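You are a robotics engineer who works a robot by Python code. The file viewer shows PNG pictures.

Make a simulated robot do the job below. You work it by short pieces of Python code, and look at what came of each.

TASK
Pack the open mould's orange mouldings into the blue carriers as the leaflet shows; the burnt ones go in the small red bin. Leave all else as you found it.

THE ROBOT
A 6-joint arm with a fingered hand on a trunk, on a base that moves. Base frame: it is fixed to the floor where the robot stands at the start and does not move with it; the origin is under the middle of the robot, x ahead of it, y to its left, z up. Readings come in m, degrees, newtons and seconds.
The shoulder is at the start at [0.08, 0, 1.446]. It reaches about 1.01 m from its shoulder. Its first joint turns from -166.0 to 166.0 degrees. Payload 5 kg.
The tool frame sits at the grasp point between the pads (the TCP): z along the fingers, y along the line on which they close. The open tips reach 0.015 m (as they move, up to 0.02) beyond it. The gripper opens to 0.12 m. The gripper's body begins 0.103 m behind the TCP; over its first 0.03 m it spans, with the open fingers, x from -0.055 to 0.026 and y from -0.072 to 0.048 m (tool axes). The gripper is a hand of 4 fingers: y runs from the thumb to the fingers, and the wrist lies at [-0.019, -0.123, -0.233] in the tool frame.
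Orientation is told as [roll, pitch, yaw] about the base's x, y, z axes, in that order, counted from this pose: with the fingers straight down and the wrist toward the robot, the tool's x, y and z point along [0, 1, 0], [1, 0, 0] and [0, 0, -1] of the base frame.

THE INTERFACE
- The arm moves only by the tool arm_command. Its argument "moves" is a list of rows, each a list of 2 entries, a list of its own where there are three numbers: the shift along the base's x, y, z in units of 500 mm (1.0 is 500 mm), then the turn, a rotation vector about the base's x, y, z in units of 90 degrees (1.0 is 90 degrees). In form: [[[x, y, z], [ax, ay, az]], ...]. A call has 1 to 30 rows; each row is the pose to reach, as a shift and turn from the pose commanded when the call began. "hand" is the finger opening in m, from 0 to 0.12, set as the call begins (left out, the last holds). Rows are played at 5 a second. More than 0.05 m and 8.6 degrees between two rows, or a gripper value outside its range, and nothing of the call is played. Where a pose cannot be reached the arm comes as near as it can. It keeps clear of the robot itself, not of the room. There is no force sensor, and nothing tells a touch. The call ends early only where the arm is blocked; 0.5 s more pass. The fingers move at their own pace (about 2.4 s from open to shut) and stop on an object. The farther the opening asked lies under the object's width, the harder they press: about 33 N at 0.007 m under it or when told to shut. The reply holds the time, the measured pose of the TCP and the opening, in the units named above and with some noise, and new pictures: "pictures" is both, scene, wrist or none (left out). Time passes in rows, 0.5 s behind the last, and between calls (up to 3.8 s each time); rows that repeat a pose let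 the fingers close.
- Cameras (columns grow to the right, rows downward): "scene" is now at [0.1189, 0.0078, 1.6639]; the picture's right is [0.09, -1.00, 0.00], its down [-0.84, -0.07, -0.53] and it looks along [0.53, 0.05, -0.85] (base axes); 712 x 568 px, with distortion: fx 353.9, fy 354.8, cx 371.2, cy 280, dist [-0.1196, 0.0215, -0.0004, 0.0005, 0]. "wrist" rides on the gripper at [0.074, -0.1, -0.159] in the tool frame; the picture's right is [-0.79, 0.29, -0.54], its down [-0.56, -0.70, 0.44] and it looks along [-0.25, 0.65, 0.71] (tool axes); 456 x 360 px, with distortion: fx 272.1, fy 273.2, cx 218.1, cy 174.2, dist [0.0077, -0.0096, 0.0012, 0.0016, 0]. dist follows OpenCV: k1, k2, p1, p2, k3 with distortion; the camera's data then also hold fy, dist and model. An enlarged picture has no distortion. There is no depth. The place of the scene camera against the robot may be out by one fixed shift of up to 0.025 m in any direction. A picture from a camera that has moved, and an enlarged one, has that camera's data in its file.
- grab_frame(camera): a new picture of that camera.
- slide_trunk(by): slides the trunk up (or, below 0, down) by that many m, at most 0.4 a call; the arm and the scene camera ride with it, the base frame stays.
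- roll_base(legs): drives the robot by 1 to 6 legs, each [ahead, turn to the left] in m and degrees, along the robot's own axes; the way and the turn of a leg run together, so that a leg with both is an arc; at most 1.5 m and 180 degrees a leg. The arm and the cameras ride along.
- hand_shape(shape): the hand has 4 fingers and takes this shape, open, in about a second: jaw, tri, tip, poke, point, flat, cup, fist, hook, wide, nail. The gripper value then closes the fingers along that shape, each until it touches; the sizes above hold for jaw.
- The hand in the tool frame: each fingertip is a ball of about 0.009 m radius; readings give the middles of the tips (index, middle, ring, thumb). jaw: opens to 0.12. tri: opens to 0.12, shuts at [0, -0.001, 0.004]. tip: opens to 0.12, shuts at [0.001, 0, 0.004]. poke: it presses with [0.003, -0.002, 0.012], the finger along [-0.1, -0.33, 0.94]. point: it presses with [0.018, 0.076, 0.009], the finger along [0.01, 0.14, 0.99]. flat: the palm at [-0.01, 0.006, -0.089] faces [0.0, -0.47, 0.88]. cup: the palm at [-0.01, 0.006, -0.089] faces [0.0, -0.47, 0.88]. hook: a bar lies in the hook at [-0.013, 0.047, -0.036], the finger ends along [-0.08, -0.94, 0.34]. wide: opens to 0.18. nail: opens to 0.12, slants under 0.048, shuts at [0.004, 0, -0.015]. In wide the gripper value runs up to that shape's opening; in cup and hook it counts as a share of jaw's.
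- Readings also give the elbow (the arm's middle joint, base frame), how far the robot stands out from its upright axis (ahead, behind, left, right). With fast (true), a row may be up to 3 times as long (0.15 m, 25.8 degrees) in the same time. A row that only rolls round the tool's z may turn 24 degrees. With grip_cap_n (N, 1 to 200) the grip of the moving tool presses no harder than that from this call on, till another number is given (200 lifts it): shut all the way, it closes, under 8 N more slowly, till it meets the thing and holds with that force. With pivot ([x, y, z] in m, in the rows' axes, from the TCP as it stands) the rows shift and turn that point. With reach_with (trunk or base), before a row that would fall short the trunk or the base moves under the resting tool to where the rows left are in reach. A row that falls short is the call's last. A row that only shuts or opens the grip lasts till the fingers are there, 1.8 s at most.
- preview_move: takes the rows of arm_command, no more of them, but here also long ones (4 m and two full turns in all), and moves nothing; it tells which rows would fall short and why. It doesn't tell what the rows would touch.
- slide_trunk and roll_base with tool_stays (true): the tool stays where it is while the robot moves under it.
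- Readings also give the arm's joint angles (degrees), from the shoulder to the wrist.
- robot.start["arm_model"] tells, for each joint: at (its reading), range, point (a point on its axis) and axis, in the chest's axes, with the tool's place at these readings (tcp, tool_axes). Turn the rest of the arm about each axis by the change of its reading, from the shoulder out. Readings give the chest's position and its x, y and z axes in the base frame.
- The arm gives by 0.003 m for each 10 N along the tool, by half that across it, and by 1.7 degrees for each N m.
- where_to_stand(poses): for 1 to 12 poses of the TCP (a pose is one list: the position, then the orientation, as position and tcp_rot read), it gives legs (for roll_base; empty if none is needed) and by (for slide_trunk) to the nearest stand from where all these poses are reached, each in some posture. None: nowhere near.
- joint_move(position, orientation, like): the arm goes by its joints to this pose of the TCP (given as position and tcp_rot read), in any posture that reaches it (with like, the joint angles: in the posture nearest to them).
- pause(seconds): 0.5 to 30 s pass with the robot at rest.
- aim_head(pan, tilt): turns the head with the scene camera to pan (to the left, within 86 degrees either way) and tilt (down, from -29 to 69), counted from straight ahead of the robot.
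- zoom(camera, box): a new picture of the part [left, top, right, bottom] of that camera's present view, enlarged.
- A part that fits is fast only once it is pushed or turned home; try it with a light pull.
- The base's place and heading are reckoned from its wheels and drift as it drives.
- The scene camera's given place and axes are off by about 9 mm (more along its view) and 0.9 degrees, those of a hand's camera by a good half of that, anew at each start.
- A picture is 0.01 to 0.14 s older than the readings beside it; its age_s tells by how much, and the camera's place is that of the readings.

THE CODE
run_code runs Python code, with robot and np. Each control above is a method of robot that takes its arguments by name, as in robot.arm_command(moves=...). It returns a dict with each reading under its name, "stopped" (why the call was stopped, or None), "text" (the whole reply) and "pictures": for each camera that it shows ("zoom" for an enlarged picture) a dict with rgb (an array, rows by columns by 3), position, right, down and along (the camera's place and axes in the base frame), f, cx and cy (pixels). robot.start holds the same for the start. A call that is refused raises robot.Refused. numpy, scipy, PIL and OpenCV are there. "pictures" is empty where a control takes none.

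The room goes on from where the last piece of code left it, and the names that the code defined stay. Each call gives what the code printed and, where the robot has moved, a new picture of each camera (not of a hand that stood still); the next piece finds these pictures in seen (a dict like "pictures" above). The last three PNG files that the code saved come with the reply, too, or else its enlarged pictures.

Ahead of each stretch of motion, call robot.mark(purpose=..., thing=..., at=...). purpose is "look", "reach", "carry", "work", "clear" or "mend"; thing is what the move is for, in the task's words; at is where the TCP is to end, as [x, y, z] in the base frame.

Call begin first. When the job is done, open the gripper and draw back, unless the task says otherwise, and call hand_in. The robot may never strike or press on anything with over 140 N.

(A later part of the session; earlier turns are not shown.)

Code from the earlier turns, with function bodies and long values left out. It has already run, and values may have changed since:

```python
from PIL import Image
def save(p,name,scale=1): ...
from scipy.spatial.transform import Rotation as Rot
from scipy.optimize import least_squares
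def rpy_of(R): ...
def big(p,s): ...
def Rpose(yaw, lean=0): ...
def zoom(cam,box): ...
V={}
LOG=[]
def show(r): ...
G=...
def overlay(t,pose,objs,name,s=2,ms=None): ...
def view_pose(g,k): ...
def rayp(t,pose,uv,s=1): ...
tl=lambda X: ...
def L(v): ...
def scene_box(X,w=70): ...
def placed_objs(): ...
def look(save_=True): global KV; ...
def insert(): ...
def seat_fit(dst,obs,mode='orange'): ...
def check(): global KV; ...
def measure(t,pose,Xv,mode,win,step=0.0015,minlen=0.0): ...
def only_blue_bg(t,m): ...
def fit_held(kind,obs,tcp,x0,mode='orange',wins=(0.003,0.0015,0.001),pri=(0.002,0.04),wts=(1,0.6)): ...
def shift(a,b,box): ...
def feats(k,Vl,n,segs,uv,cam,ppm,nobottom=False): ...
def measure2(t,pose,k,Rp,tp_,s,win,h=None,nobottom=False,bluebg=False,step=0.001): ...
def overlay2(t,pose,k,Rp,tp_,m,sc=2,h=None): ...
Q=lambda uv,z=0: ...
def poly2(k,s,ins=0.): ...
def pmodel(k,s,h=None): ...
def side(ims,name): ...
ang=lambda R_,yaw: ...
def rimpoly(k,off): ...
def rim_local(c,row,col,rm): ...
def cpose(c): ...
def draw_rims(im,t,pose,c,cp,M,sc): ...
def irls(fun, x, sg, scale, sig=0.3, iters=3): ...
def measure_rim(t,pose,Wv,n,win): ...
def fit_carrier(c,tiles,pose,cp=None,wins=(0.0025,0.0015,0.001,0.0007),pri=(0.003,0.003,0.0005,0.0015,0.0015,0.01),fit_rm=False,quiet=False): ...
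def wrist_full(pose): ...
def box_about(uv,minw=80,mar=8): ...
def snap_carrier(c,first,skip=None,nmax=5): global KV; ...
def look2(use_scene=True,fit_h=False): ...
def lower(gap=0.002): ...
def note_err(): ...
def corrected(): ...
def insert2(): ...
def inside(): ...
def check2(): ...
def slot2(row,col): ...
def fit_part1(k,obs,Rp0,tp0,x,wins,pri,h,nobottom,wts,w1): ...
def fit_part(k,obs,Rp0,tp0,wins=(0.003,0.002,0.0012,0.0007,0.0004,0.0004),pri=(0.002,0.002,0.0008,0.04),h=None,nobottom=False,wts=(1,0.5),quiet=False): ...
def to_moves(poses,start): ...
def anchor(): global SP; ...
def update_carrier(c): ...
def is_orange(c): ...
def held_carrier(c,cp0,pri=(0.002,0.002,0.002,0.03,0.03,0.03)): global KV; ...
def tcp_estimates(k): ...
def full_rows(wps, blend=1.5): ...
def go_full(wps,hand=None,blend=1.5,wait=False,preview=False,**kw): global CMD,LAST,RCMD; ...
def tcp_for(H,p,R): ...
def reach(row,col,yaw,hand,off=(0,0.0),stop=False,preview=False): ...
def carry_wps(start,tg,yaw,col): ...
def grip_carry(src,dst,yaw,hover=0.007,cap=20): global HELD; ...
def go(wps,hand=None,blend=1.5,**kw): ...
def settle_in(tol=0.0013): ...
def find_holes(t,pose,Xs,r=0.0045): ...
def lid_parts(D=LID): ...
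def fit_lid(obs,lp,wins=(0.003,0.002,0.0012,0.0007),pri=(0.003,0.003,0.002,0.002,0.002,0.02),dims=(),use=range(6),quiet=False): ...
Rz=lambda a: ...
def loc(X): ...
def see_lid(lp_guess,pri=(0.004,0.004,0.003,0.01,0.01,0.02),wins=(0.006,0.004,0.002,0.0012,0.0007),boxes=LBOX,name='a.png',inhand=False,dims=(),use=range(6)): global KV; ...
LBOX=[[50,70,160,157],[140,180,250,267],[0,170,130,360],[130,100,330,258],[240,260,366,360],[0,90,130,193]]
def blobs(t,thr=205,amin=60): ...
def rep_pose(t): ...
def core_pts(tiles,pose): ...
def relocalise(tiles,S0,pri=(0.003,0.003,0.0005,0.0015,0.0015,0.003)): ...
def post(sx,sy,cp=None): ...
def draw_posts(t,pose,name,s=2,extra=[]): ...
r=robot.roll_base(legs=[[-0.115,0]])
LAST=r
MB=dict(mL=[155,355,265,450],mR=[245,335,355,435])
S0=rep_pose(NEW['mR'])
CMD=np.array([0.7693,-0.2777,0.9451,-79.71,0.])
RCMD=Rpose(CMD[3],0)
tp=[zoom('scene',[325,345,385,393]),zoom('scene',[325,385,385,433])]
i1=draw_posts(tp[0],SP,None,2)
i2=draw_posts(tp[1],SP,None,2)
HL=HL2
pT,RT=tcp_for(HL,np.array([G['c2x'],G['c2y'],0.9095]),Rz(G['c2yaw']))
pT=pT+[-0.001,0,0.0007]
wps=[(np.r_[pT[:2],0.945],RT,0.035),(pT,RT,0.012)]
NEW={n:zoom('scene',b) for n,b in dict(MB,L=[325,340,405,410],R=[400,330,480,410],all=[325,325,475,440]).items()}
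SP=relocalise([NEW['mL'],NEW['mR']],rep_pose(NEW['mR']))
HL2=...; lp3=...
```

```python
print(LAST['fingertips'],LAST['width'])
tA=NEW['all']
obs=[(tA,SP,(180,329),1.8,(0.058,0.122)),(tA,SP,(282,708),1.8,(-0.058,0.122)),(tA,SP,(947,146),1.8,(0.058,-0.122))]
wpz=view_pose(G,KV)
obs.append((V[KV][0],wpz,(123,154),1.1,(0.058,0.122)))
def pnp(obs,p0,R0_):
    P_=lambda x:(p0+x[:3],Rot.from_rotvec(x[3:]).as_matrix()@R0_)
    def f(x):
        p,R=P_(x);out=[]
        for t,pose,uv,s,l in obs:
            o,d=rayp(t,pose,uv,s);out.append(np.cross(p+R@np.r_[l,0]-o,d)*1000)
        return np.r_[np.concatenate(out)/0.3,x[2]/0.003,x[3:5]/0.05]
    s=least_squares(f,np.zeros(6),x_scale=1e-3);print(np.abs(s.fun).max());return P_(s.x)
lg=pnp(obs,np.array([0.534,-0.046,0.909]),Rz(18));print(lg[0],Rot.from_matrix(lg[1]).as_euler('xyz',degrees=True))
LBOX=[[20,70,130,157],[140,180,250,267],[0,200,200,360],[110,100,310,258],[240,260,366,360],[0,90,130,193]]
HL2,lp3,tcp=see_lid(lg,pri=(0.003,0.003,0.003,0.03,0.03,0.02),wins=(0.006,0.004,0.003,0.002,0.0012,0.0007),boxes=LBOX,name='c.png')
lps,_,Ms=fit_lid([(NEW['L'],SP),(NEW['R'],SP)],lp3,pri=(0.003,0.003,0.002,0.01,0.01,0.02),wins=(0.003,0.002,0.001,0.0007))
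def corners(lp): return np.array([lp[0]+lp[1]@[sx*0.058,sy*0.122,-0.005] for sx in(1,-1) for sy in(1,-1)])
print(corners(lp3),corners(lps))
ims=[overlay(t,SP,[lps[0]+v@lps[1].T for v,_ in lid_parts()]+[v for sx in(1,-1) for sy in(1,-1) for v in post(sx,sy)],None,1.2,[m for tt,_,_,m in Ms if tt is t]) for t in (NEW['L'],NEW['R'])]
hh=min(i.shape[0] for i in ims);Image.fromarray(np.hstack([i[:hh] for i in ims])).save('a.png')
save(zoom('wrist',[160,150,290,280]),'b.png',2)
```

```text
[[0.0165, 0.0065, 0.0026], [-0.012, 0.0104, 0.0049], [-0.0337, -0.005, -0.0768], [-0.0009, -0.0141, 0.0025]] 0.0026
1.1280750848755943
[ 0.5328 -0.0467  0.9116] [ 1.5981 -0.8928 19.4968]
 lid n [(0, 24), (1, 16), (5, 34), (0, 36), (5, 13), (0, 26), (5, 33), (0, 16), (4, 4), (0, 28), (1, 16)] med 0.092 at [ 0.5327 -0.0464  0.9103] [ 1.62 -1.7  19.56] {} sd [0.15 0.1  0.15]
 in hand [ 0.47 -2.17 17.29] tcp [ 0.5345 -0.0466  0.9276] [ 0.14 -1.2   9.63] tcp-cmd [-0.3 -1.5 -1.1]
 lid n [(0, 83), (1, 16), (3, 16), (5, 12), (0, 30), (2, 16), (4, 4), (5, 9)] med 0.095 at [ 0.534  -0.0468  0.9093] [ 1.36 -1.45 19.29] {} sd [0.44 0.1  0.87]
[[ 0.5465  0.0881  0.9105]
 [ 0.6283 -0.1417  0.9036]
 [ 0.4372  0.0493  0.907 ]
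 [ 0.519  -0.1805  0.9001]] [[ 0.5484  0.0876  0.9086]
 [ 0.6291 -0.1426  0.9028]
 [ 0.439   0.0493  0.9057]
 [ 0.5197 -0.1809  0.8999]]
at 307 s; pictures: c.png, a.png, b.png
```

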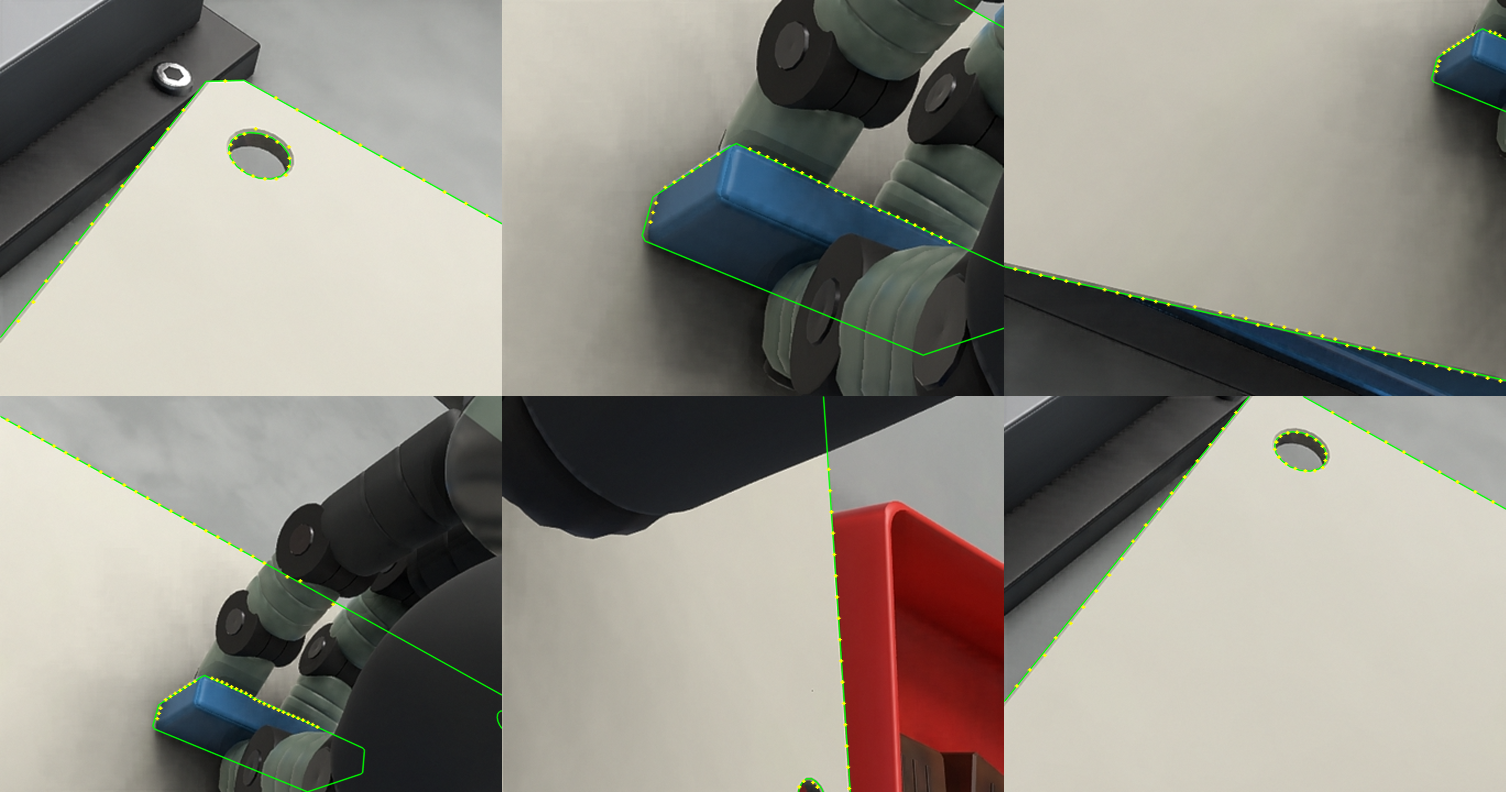

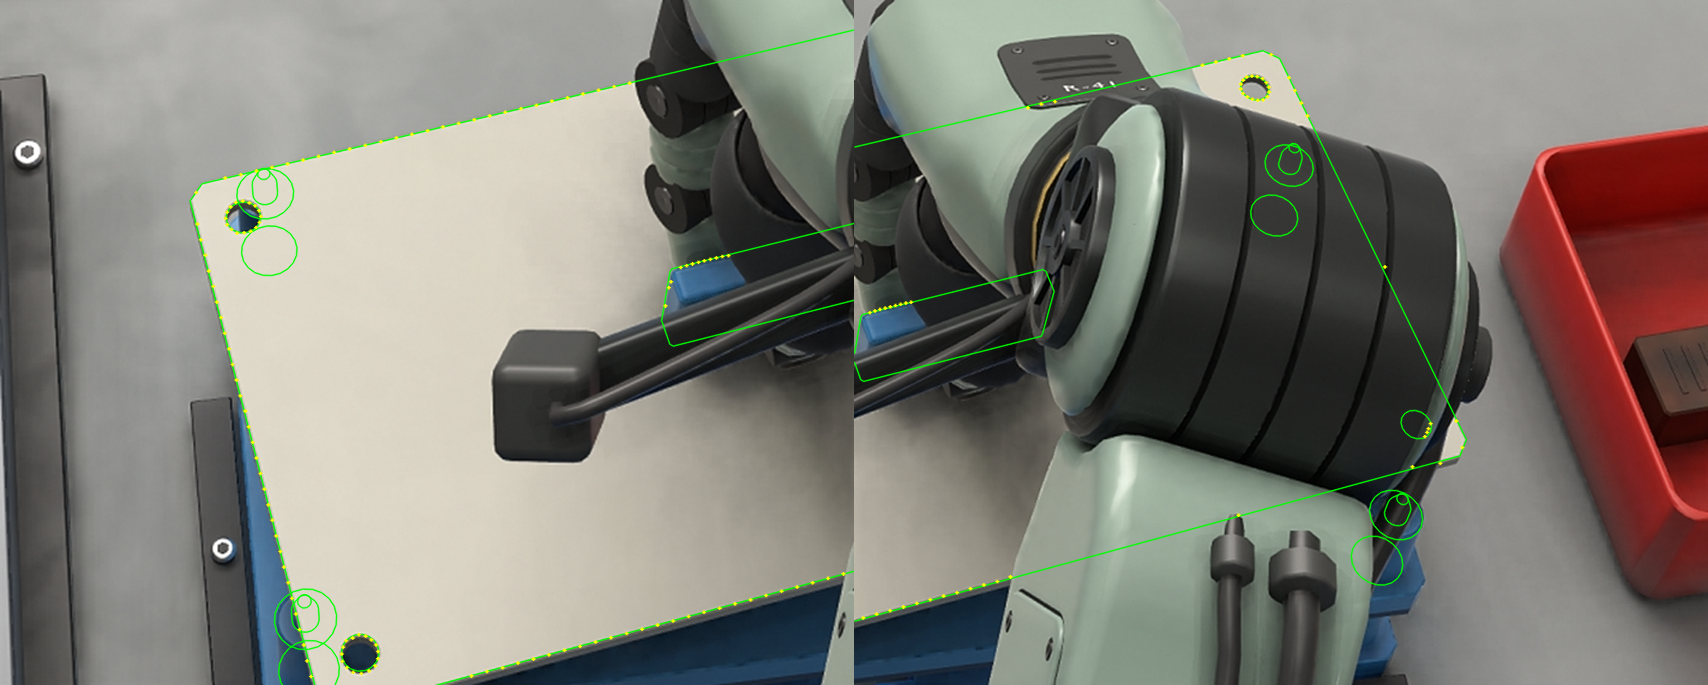

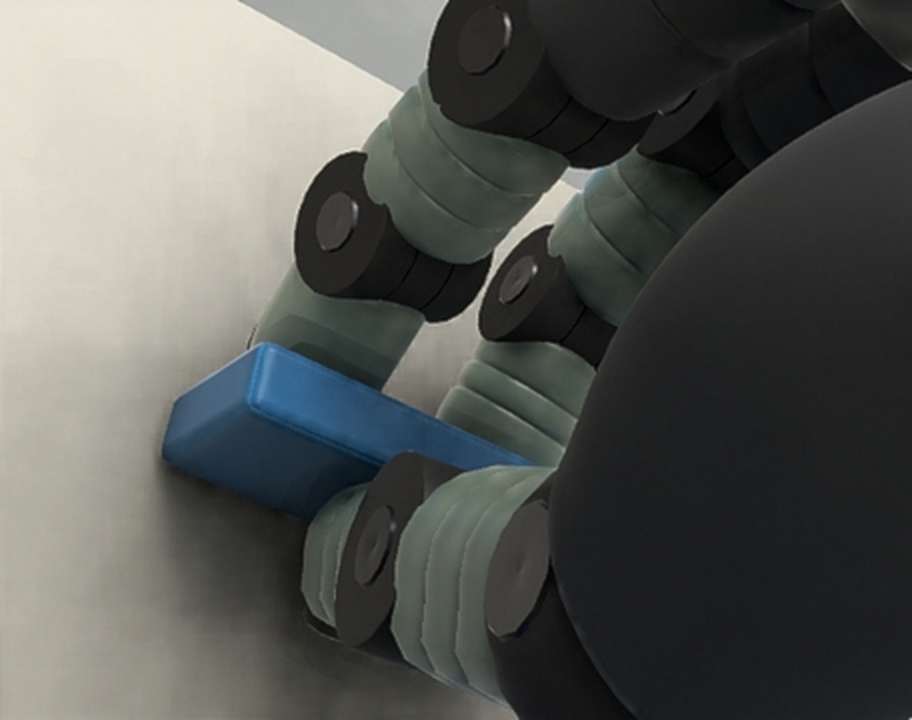

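```python
def lid_move(cur,stages,hand=None,preview=False):
    # stages: (lid position, lid rotation, rows); smooth in each stage
    global CMD,RCMD,LAST
    ps=[];pa,Ra=cur
    for p,R,n in stages:
        w=Rot.from_matrix(R@Ra.T).as_rotvec()
        for k in range(1,n+1):
            s=k/n;s=0.5*s+0.5*s*s*(3-2*s);ps.append((pa+(p-pa)*s,Rot.from_rotvec(w*s).as_matrix()@Ra))
        pa,Ra=p,R
    mv=[]
    for p,R in ps:
        dR=R@cur[1].T;tp_=p+dR@(CMD[:3]-cur[0]);mv.append([L((tp_-CMD[:3])/0.5),L(Rot.from_matrix(dR).as_rotvec()/(np.pi/2))])
    tx=robot.preview_move(moves=mv)['text'];assert tx.startswith('every row'),tx
    if preview: print(mv);return
    r=robot.arm_command(moves=mv);LAST=r;RCMD=dR@RCMD;CMD=np.r_[tp_,rpy_of(RCMD)[2],0];LOG.append((CMD.copy(),r));show(r)
    if r['stopped']: print(r['text']);raise RuntimeError('stopped')
def measure_lid(H):
    global SP,NEW,lps,lp3,HL2,tcp
    NEW={n:zoom('scene',b) for n,b in dict(MB,L=[330,345,400,415],R=[405,330,475,410]).items()}
    SP=relocalise([NEW['mL'],NEW['mR']],rep_pose(NEW['mR']))
    HL2,lp3,tcp=see_lid(H,inhand=True,pri=(0.003,0.003,0.003,0.03,0.03,0.03),wins=(0.006,0.004,0.003,0.002,0.0012,0.0007),boxes=LBOX,name='c.png')
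    lps,_,Ms=fit_lid([(NEW['L'],SP),(NEW['R'],SP)],lp3,pri=(0.003,0.003,0.0007,0.005,0.005,0.02),wins=(0.003,0.002,0.001,0.0007))
    pins=np.array([cpose(2)[0]+cpose(2)[1]@[sx*0.058,sy*0.122,0.030] for sx in(1,-1) for sy in(1,-1)])
    print(' holes-pins scene',((corners(lps)-pins)*1000).round(1).tolist());print(' holes-pins wrist',((corners(lp3)-pins)*1000).round(1).tolist())
    print(' change in hand',((HL2[0]-H[0])*1000).round(2),np.degrees(Rot.from_matrix(HL2[1]@H[1].T).as_rotvec()).round(2))
    ims=[overlay(t,SP,[lps[0]+v@lps[1].T for v,_ in lid_parts()[:5]]+[post(sx,sy)[2] for sx in(1,-1) for sy in(1,-1)],None,1.3) for t in (NEW['L'],NEW['R'])]
    hh=min(i.shape[0] for i in ims);Image.fromarray(np.hstack([i[:hh] for i in ims])).save('a.png')
    Image.fromarray(np.hstack([big(zoom('scene',b),0.9) for b in ([335,345,365,375],[337,388,367,418],[425,335,455,365])])).save('b.png')
Eu=lambda a:Rot.from_euler('xyz',a,degrees=True).as_matrix()
cur=(np.array([0.5338,-0.0468,0.9097]),Eu([1.45,-1.55,19.35]))
robot.mark(purpose='mend',thing='lid',at=[0.535,-0.0454,0.928])
HB=HL2
lid_move(cur,[(np.array([0.5341,-0.0464,0.9125]),Rz(18.3),2),(np.array([0.5345,-0.0456,0.9105]),Rz(10.4),6)])
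LBOX=[[50,70,160,157],[140,180,250,267],[0,200,200,360],[110,100,310,258],[240,260,366,360],[0,90,130,193]]
LBOX[0]=[20,70,130,157]
measure_lid(HB);print(LAST['fingertips'])
```

```text
t 309.4 pos [0.5352, -0.0454, 0.9252] rot [-1.7, 0.0, 0.9] err mm [-1.  -1.9 -4.3] w 0.003 tips [0.0092, 0.0101, 0.0046] [-0.0001, -0.0123, 0.0032] q [10.1, -2.6, 0.0, 121.6, 5.5, -82.3, -10.7] chest [0.0012, -0.0001, 1.4377] 
 cam 19 rms 0.104 [-0.27  0.41  0.28] [-0.003 -0.019 -0.035]
 lid n [(0, 3), (5, 13), (0, 35), (5, 6), (0, 6), (5, 13), (0, 4), (0, 3)] med 0.073 at [ 0.5298 -0.0411  0.9172] [-0.64  0.27 10.49] {} sd [0.15 0.22 0.48]
 in hand [ 4.11 -5.81  9.66] tcp [ 0.5356 -0.0448  0.927 ] [-1.6  -0.09  0.96] tcp-cmd [-0.6 -1.3 -2.5]
 lid n [(0, 11), (1, 3), (3, 3), (0, 10)] med 0.103 at [ 0.5305 -0.0403  0.9172] [-0.66  0.33 10.58] {} sd [0.43 0.32 0.64]
 holes-pins scene [[-4.4, 5.3, 21.5], [-3.7, 5.4, 24.3], [-4.4, 4.9, 22.1], [-3.6, 5.1, 25.0]]
 holes-pins wrist [[-5.0, 4.5, 21.6], [-4.6, 4.6, 24.3], [-4.9, 4.3, 22.1], [-4.5, 4.4, 24.9]]
 change in hand [ 3.64 -3.64 -7.63] [ 0.46 -0.83  0.4 ]
[[0.0092, 0.0101, 0.0046], [-0.0098, 0.0101, 0.0038], [-0.0337, -0.005, -0.0768], [-0.0001, -0.0123, 0.0032]]
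at 309 s; pictures: scene, wrist, c.png, a.png, b.png
```

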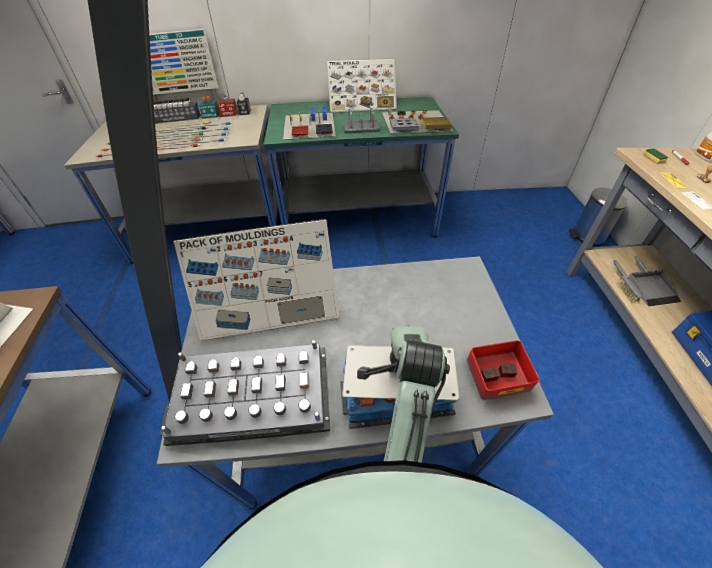

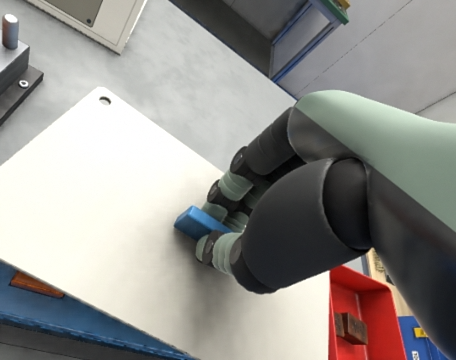

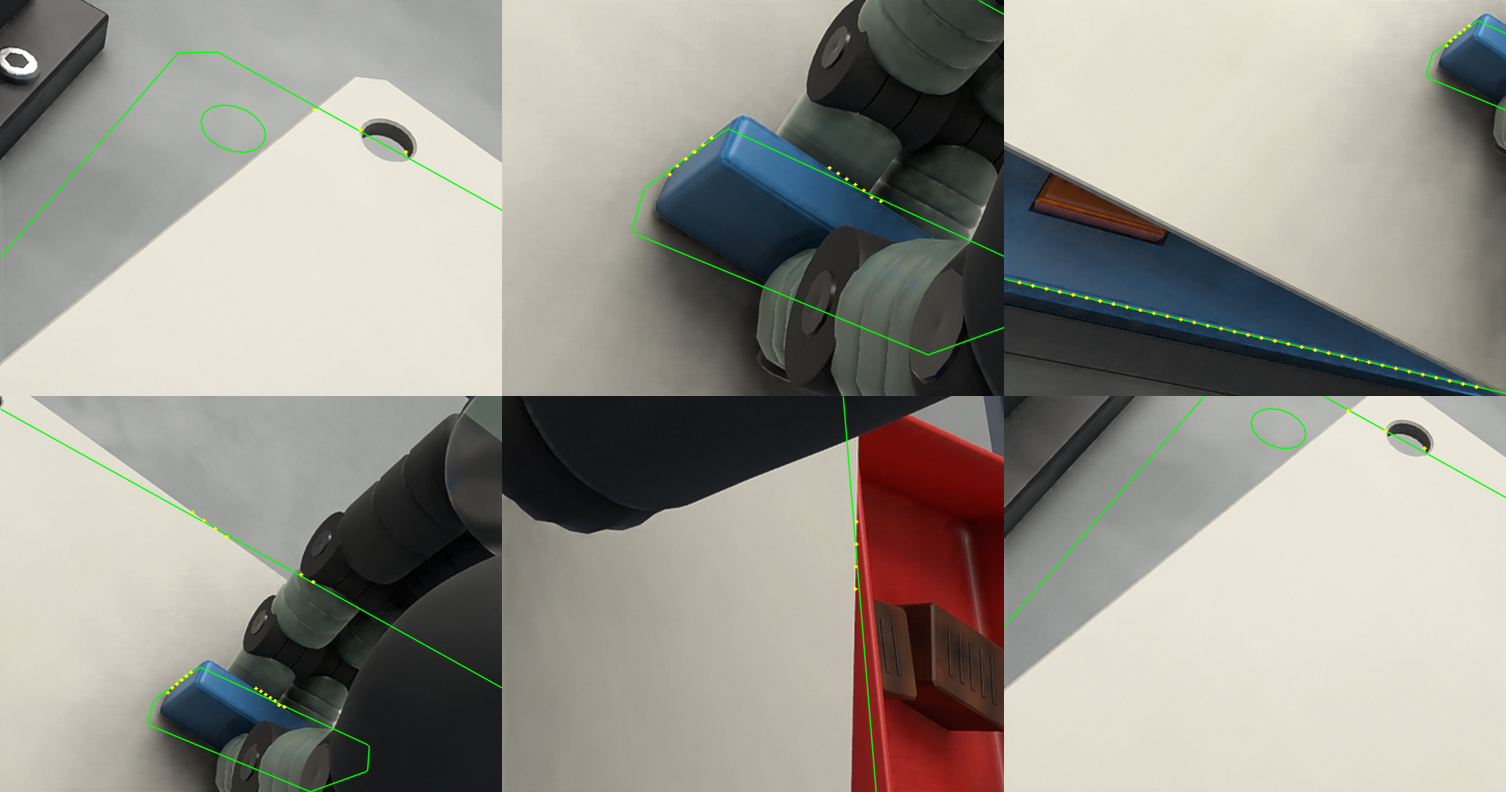

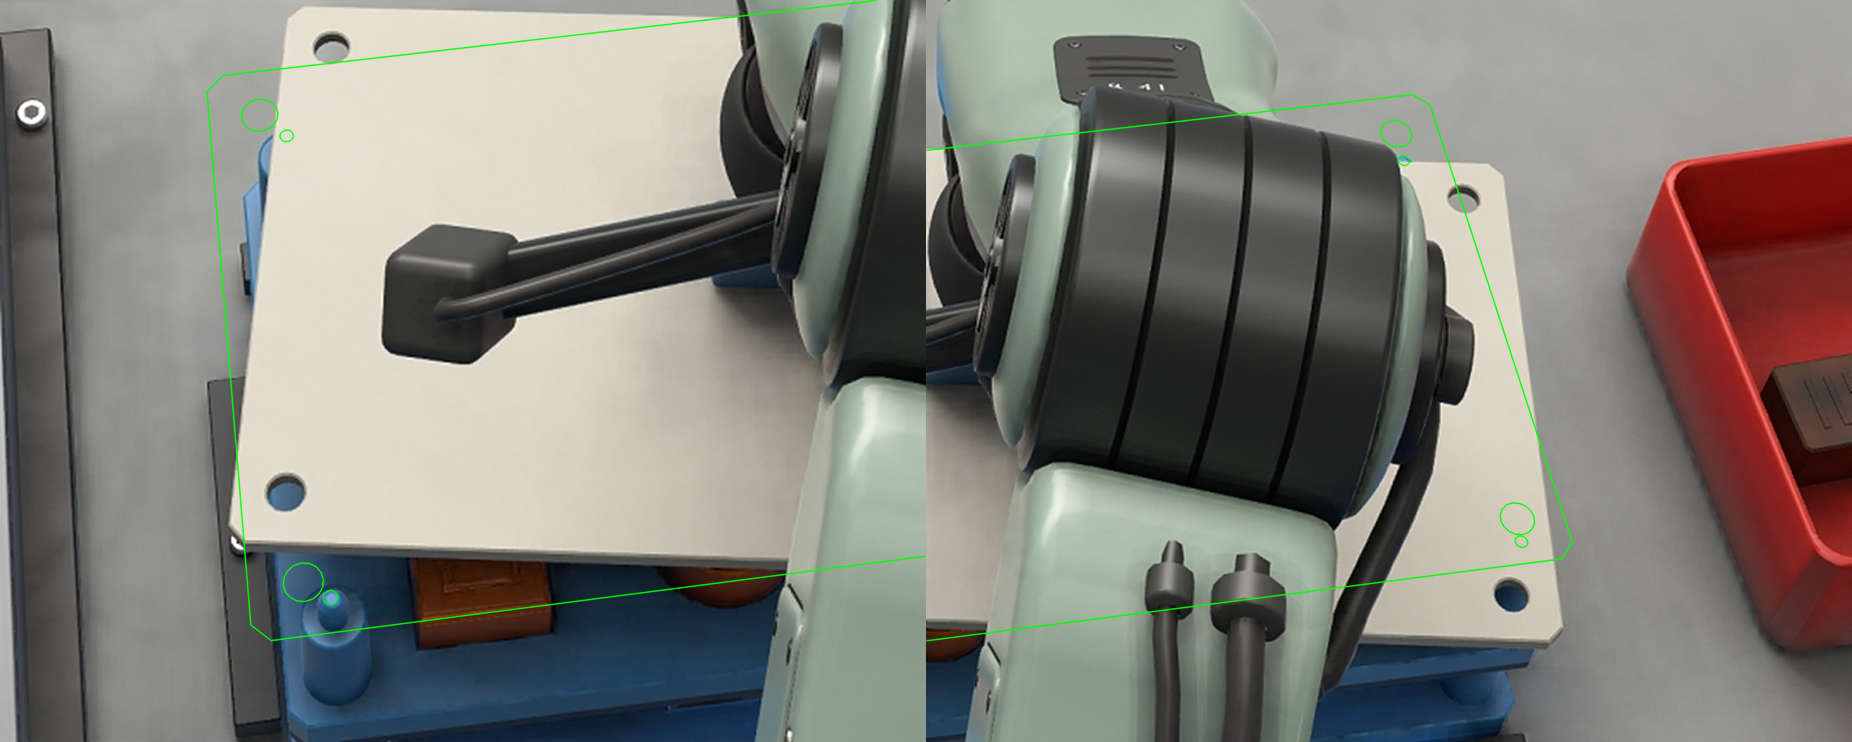

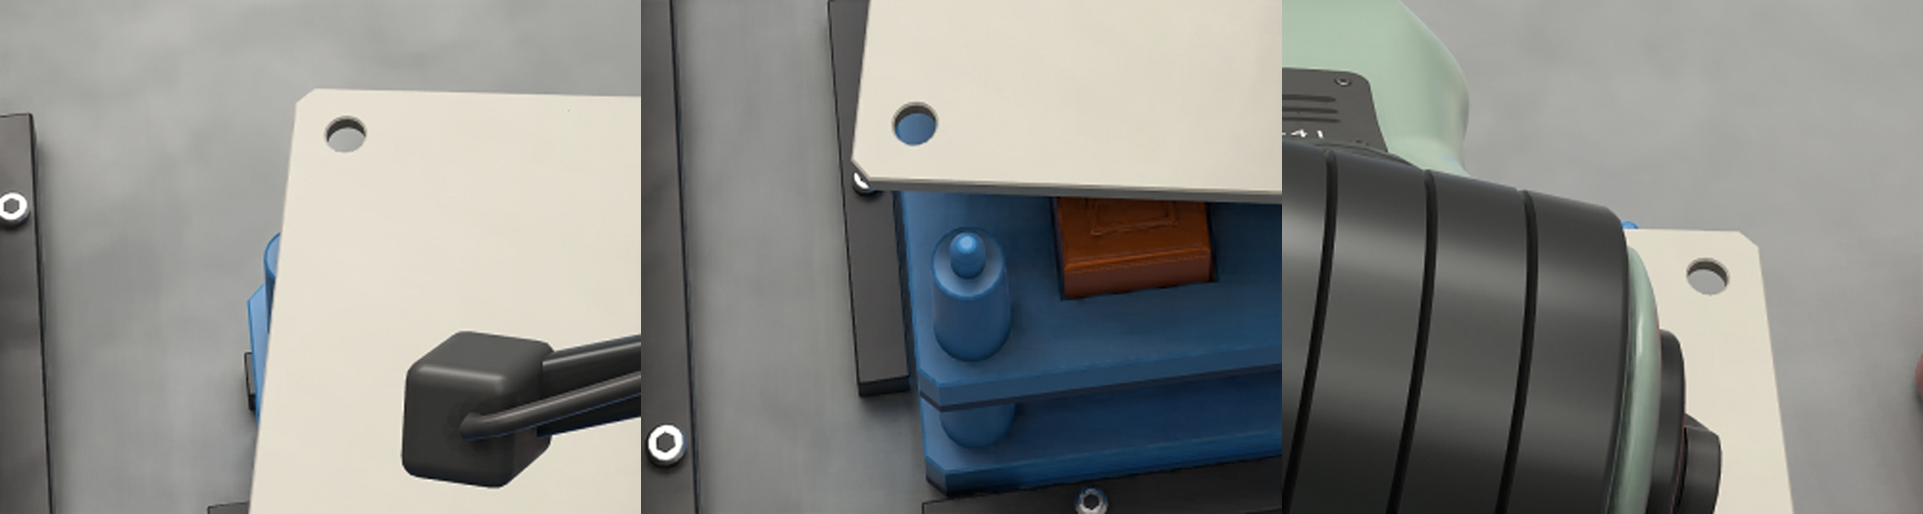

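```python
LBOX=[[50,70,160,157],[140,180,250,267],[0,200,200,360],[110,100,310,258],[240,260,366,360],[0,90,130,193]]
measure_lid(HL)
for c,r in LOG[-4:]: print(r['time_s'],r['width'],r['fingertips'])
import dis
print([ (r['time_s'],r['width'],r['fingertips'][:2],r['fingertips'][3]) for c,r in LOG if r['shape']=='tri' and r['width']<0.012][:8])
```

```text
cam 19 rms 0.105 [-0.23  0.39  0.29] [-0.001 -0.016 -0.037]
 lid n [(0, 22), (1, 16), (5, 32), (0, 42), (5, 12), (0, 24), (5, 29), (0, 17), (0, 27), (1, 16)] med 0.097 at [ 0.5344 -0.0456  0.9091] [-2.27  1.28  0.23] {} sd [0.13 0.11 0.16]
 in hand [-0.3  -1.24 17.96] tcp [ 0.5356 -0.0448  0.927 ] [-1.6  -0.09  0.96] tcp-cmd [-0.6 -1.3 -2.5]
 lid n [(0, 79), (1, 16), (3, 16), (0, 51), (2, 16), (4, 16)] med 0.131 at [ 0.5352 -0.0461  0.9082] [-2.34  1.33  0.16] {} sd [0.22 0.1  0.39]
 holes-pins scene [[23.1, -9.1, 7.8], [-20.1, -12.9, 17.8], [21.2, 11.5, 10.5], [-21.9, 7.7, 20.5]]
 holes-pins wrist [[22.2, -8.6, 8.9], [-20.7, -12.4, 18.6], [20.3, 11.9, 11.5], [-22.6, 8.1, 21.2]]
 change in hand [-0.16  0.21  0.73] [ 0.03 -0.42  1.33]
298.3 0.027 [[0.0104, 0.0227, 0.0051], [-0.0112, 0.0236, 0.0046], [-0.0333, -0.0083, -0.0663], [-0.0005, -0.0245, 0.0037]]
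300.7 0.0028 [[0.0118, 0.01, 0.0053], [-0.0118, 0.0104, 0.0047], [-0.0323, -0.0066, -0.0768], [0.0006, -0.0129, 0.0033]]
307.4 0.0026 [[0.0165, 0.0065, 0.0026], [-0.012, 0.0104, 0.0049], [-0.0337, -0.005, -0.0768], [-0.0009, -0.0141, 0.0025]]
309.4 0.003 [[0.0092, 0.0101, 0.0046], [-0.0098, 0.0101, 0.0038], [-0.0337, -0.005, -0.0768], [-0.0001, -0.0123, 0.0032]]
[(163.2, 0.0051, [[0.0112, 0.0112, 0.0055], [-0.0127, 0.0099, 0.0039]], [-0.0001, -0.0115, 0.0042]), (165.2, 0.0045, [[0.0112, 0.0112, 0.0055], [-0.0116, 0.0112, 0.0039]], [-0.0001, -0.0115, 0.0042]), (167.6, 0.0045, [[0.0112, 0.0112, 0.0055], [-0.0116, 0.0112, 0.0039]], [-0.0001, -0.0115, 0.0042]), (169.3, 0.0047, [[0.0094, 0.0105, 0.0046], [-0.0126, 0.0093, 0.0041]], [-0.0001, -0.0115, 0.0042]), (300.7, 0.0028, [[0.0118, 0.01, 0.0053], [-0.0118, 0.0104, 0.0047]], [0.0006, -0.0129, 0.0033]), (307.4, 0.0026, [[0.0165, 0.0065, 0.0026], [-0.012, 0.0104, 0.0049]], [-0.0009, -0.0141, 0.0025]), (309.4, 0.003, [[0.0092, 0.0101, 0.0046], [-0.0098, 0.0101, 0.0038]], [-0.0001, -0.0123, 0.0032])]
at 309 s; pictures: c.png, a.png, b.png
```

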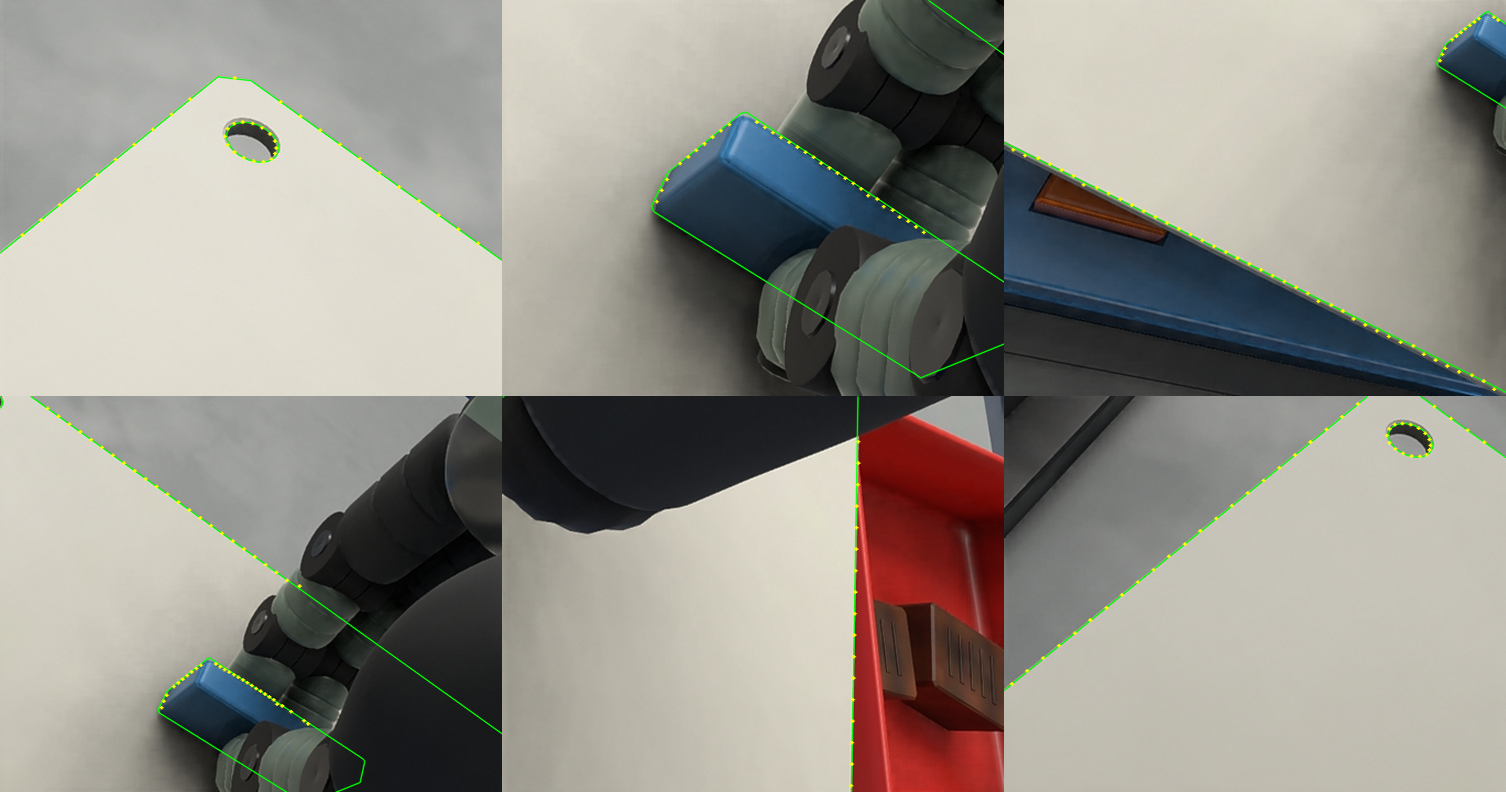

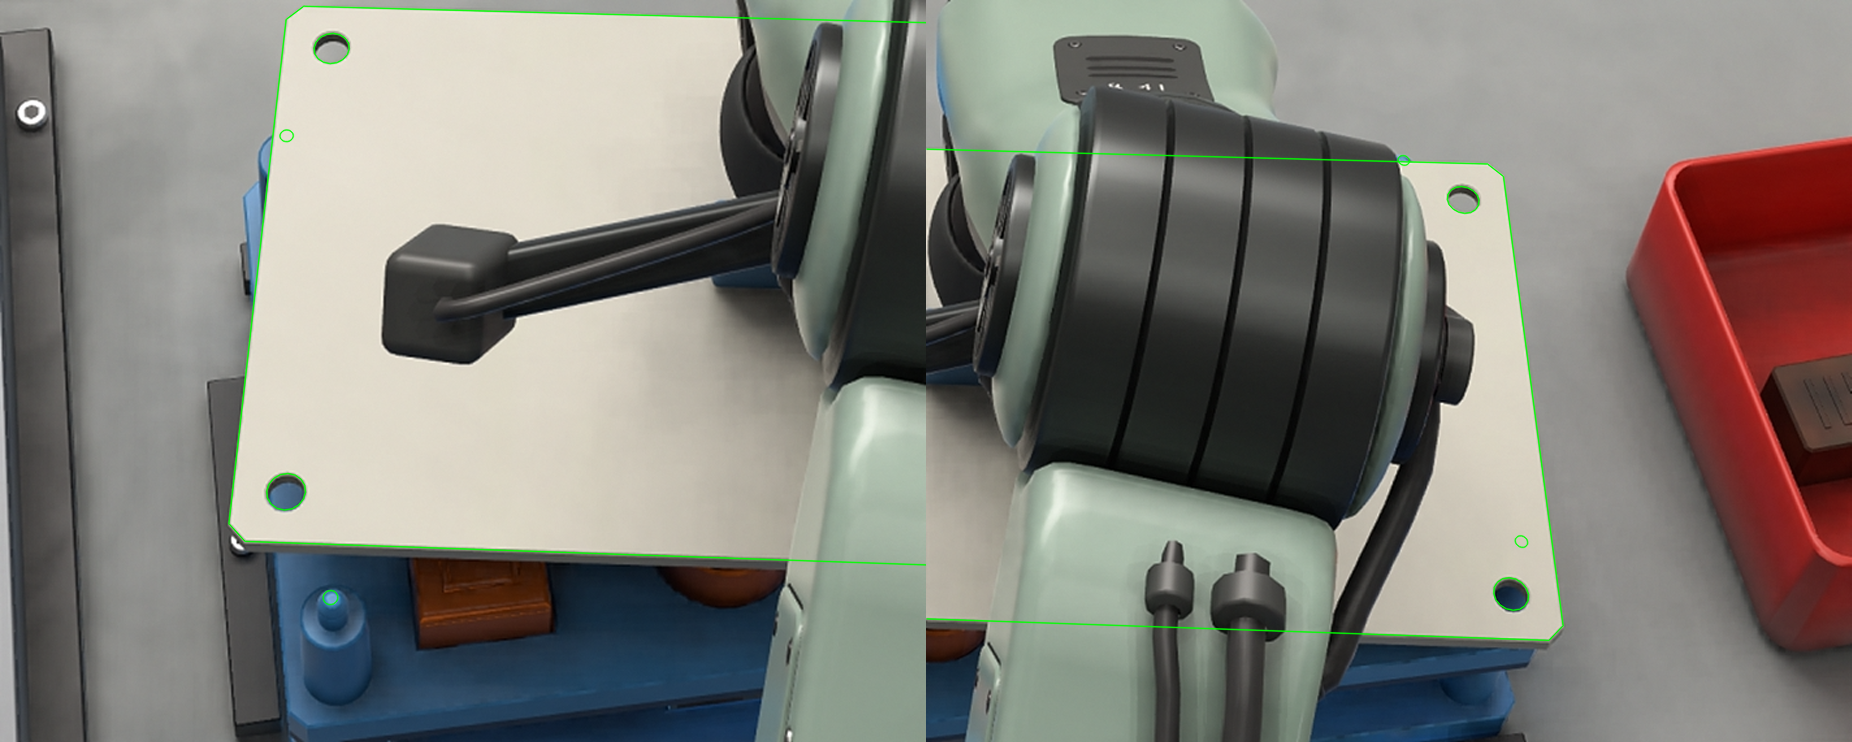

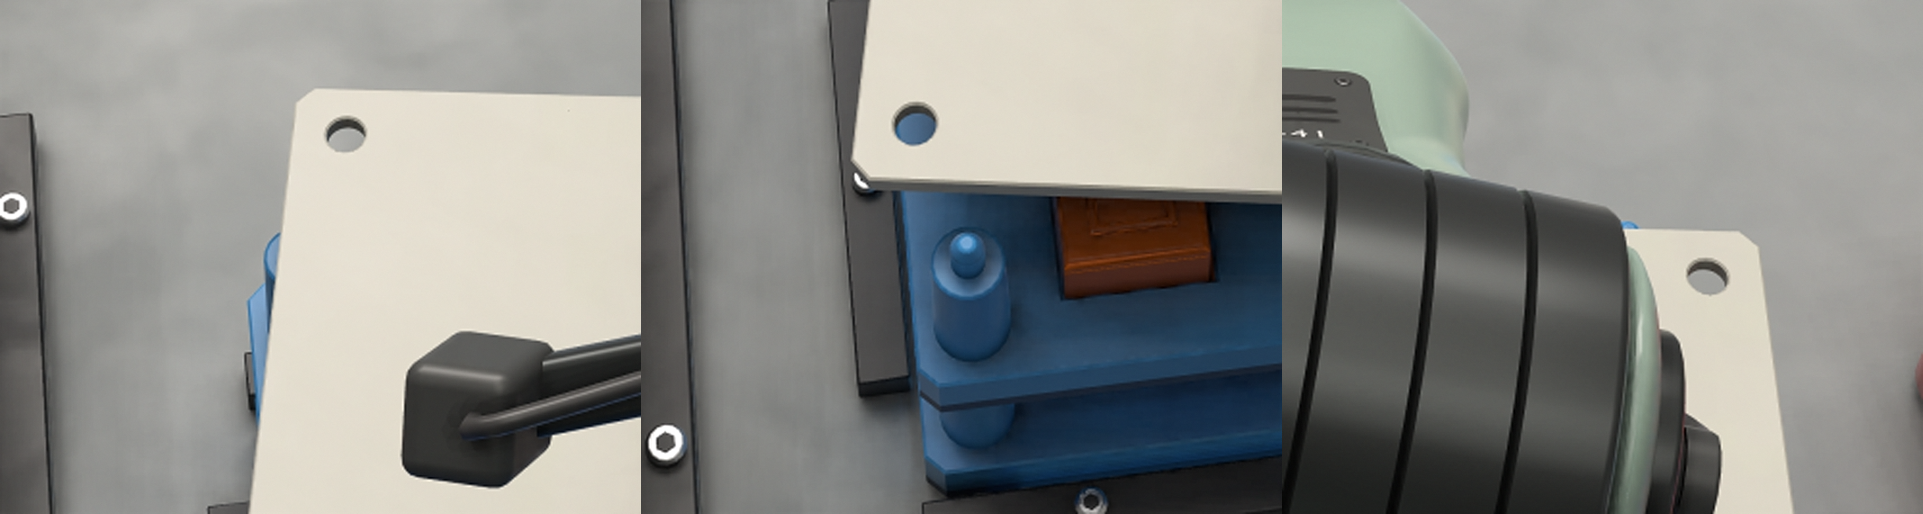

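```python
cur=(np.array([0.5350,-0.0460,0.9085]),Eu([-2.3,1.3,0.18]))
robot.mark(purpose='mend',thing='lid',at=[0.535,-0.0454,0.928])
HB=HL2
lid_move(cur,[(np.array([0.5348,-0.0458,0.9115]),Rz(0.8),2),(np.array([0.5345,-0.0456,0.9095]),Rz(10.4),8)])
print(LAST['fingertips'])
measure_lid(HB)
```

```text
t 311.7 pos [0.535, -0.0453, 0.9294] rot [0.9, -1.4, 10.8] err mm [ 0.1 -1.5 -1.2] w 0.0027 tips [0.0108, 0.0104, 0.0048] [0.0001, -0.0133, 0.0031] q [15.5, -1.7, 0.0, 120.4, 16.8, -83.8, -22.8] chest [0.0012, -0.0001, 1.4377] 
[[0.0108, 0.0104, 0.0048], [-0.0098, 0.0101, 0.0038], [-0.0337, -0.005, -0.0768], [0.0001, -0.0133, 0.0031]]
 cam 19 rms 0.093 [-0.31  0.4   0.29] [-0.001 -0.02  -0.033]
 lid n [(0, 23), (1, 16), (5, 26), (0, 42), (5, 11), (0, 23), (5, 22), (0, 16), (0, 27), (1, 16)] med 0.056 at [ 0.5338 -0.0446  0.911 ] [-0.95  0.06 10.8 ] {} sd [0.1  0.17 0.16]
 in hand [ 0.54 -1.1  18.38] tcp [ 0.5345 -0.0453  0.9294] [ 0.82 -1.46 10.92] tcp-cmd [-0.4 -1.4 -1.2]
 lid n [(0, 92), (1, 16), (3, 16), (5, 12), (0, 26), (2, 6), (5, 10)] med 0.117 at [ 0.5344 -0.0458  0.9106] [-0.99  0.4  10.7 ] {} sd [0.32 0.11 0.59]
 holes-pins scene [[-0.8, -0.1, 14.1], [0.5, 0.1, 18.3], [-0.7, -0.7, 14.9], [0.6, -0.5, 19.1]]
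 holes-pins wrist [[-1.6, 1.2, 14.9], [0.0, 1.5, 18.9], [-1.5, 0.4, 15.0], [0.2, 0.7, 19.1]]
 change in hand [0.84 0.14 0.42] [ 0.15 -1.1  -0.58]
at 312 s; pictures: scene, wrist, c.png, a.png, b.png
```

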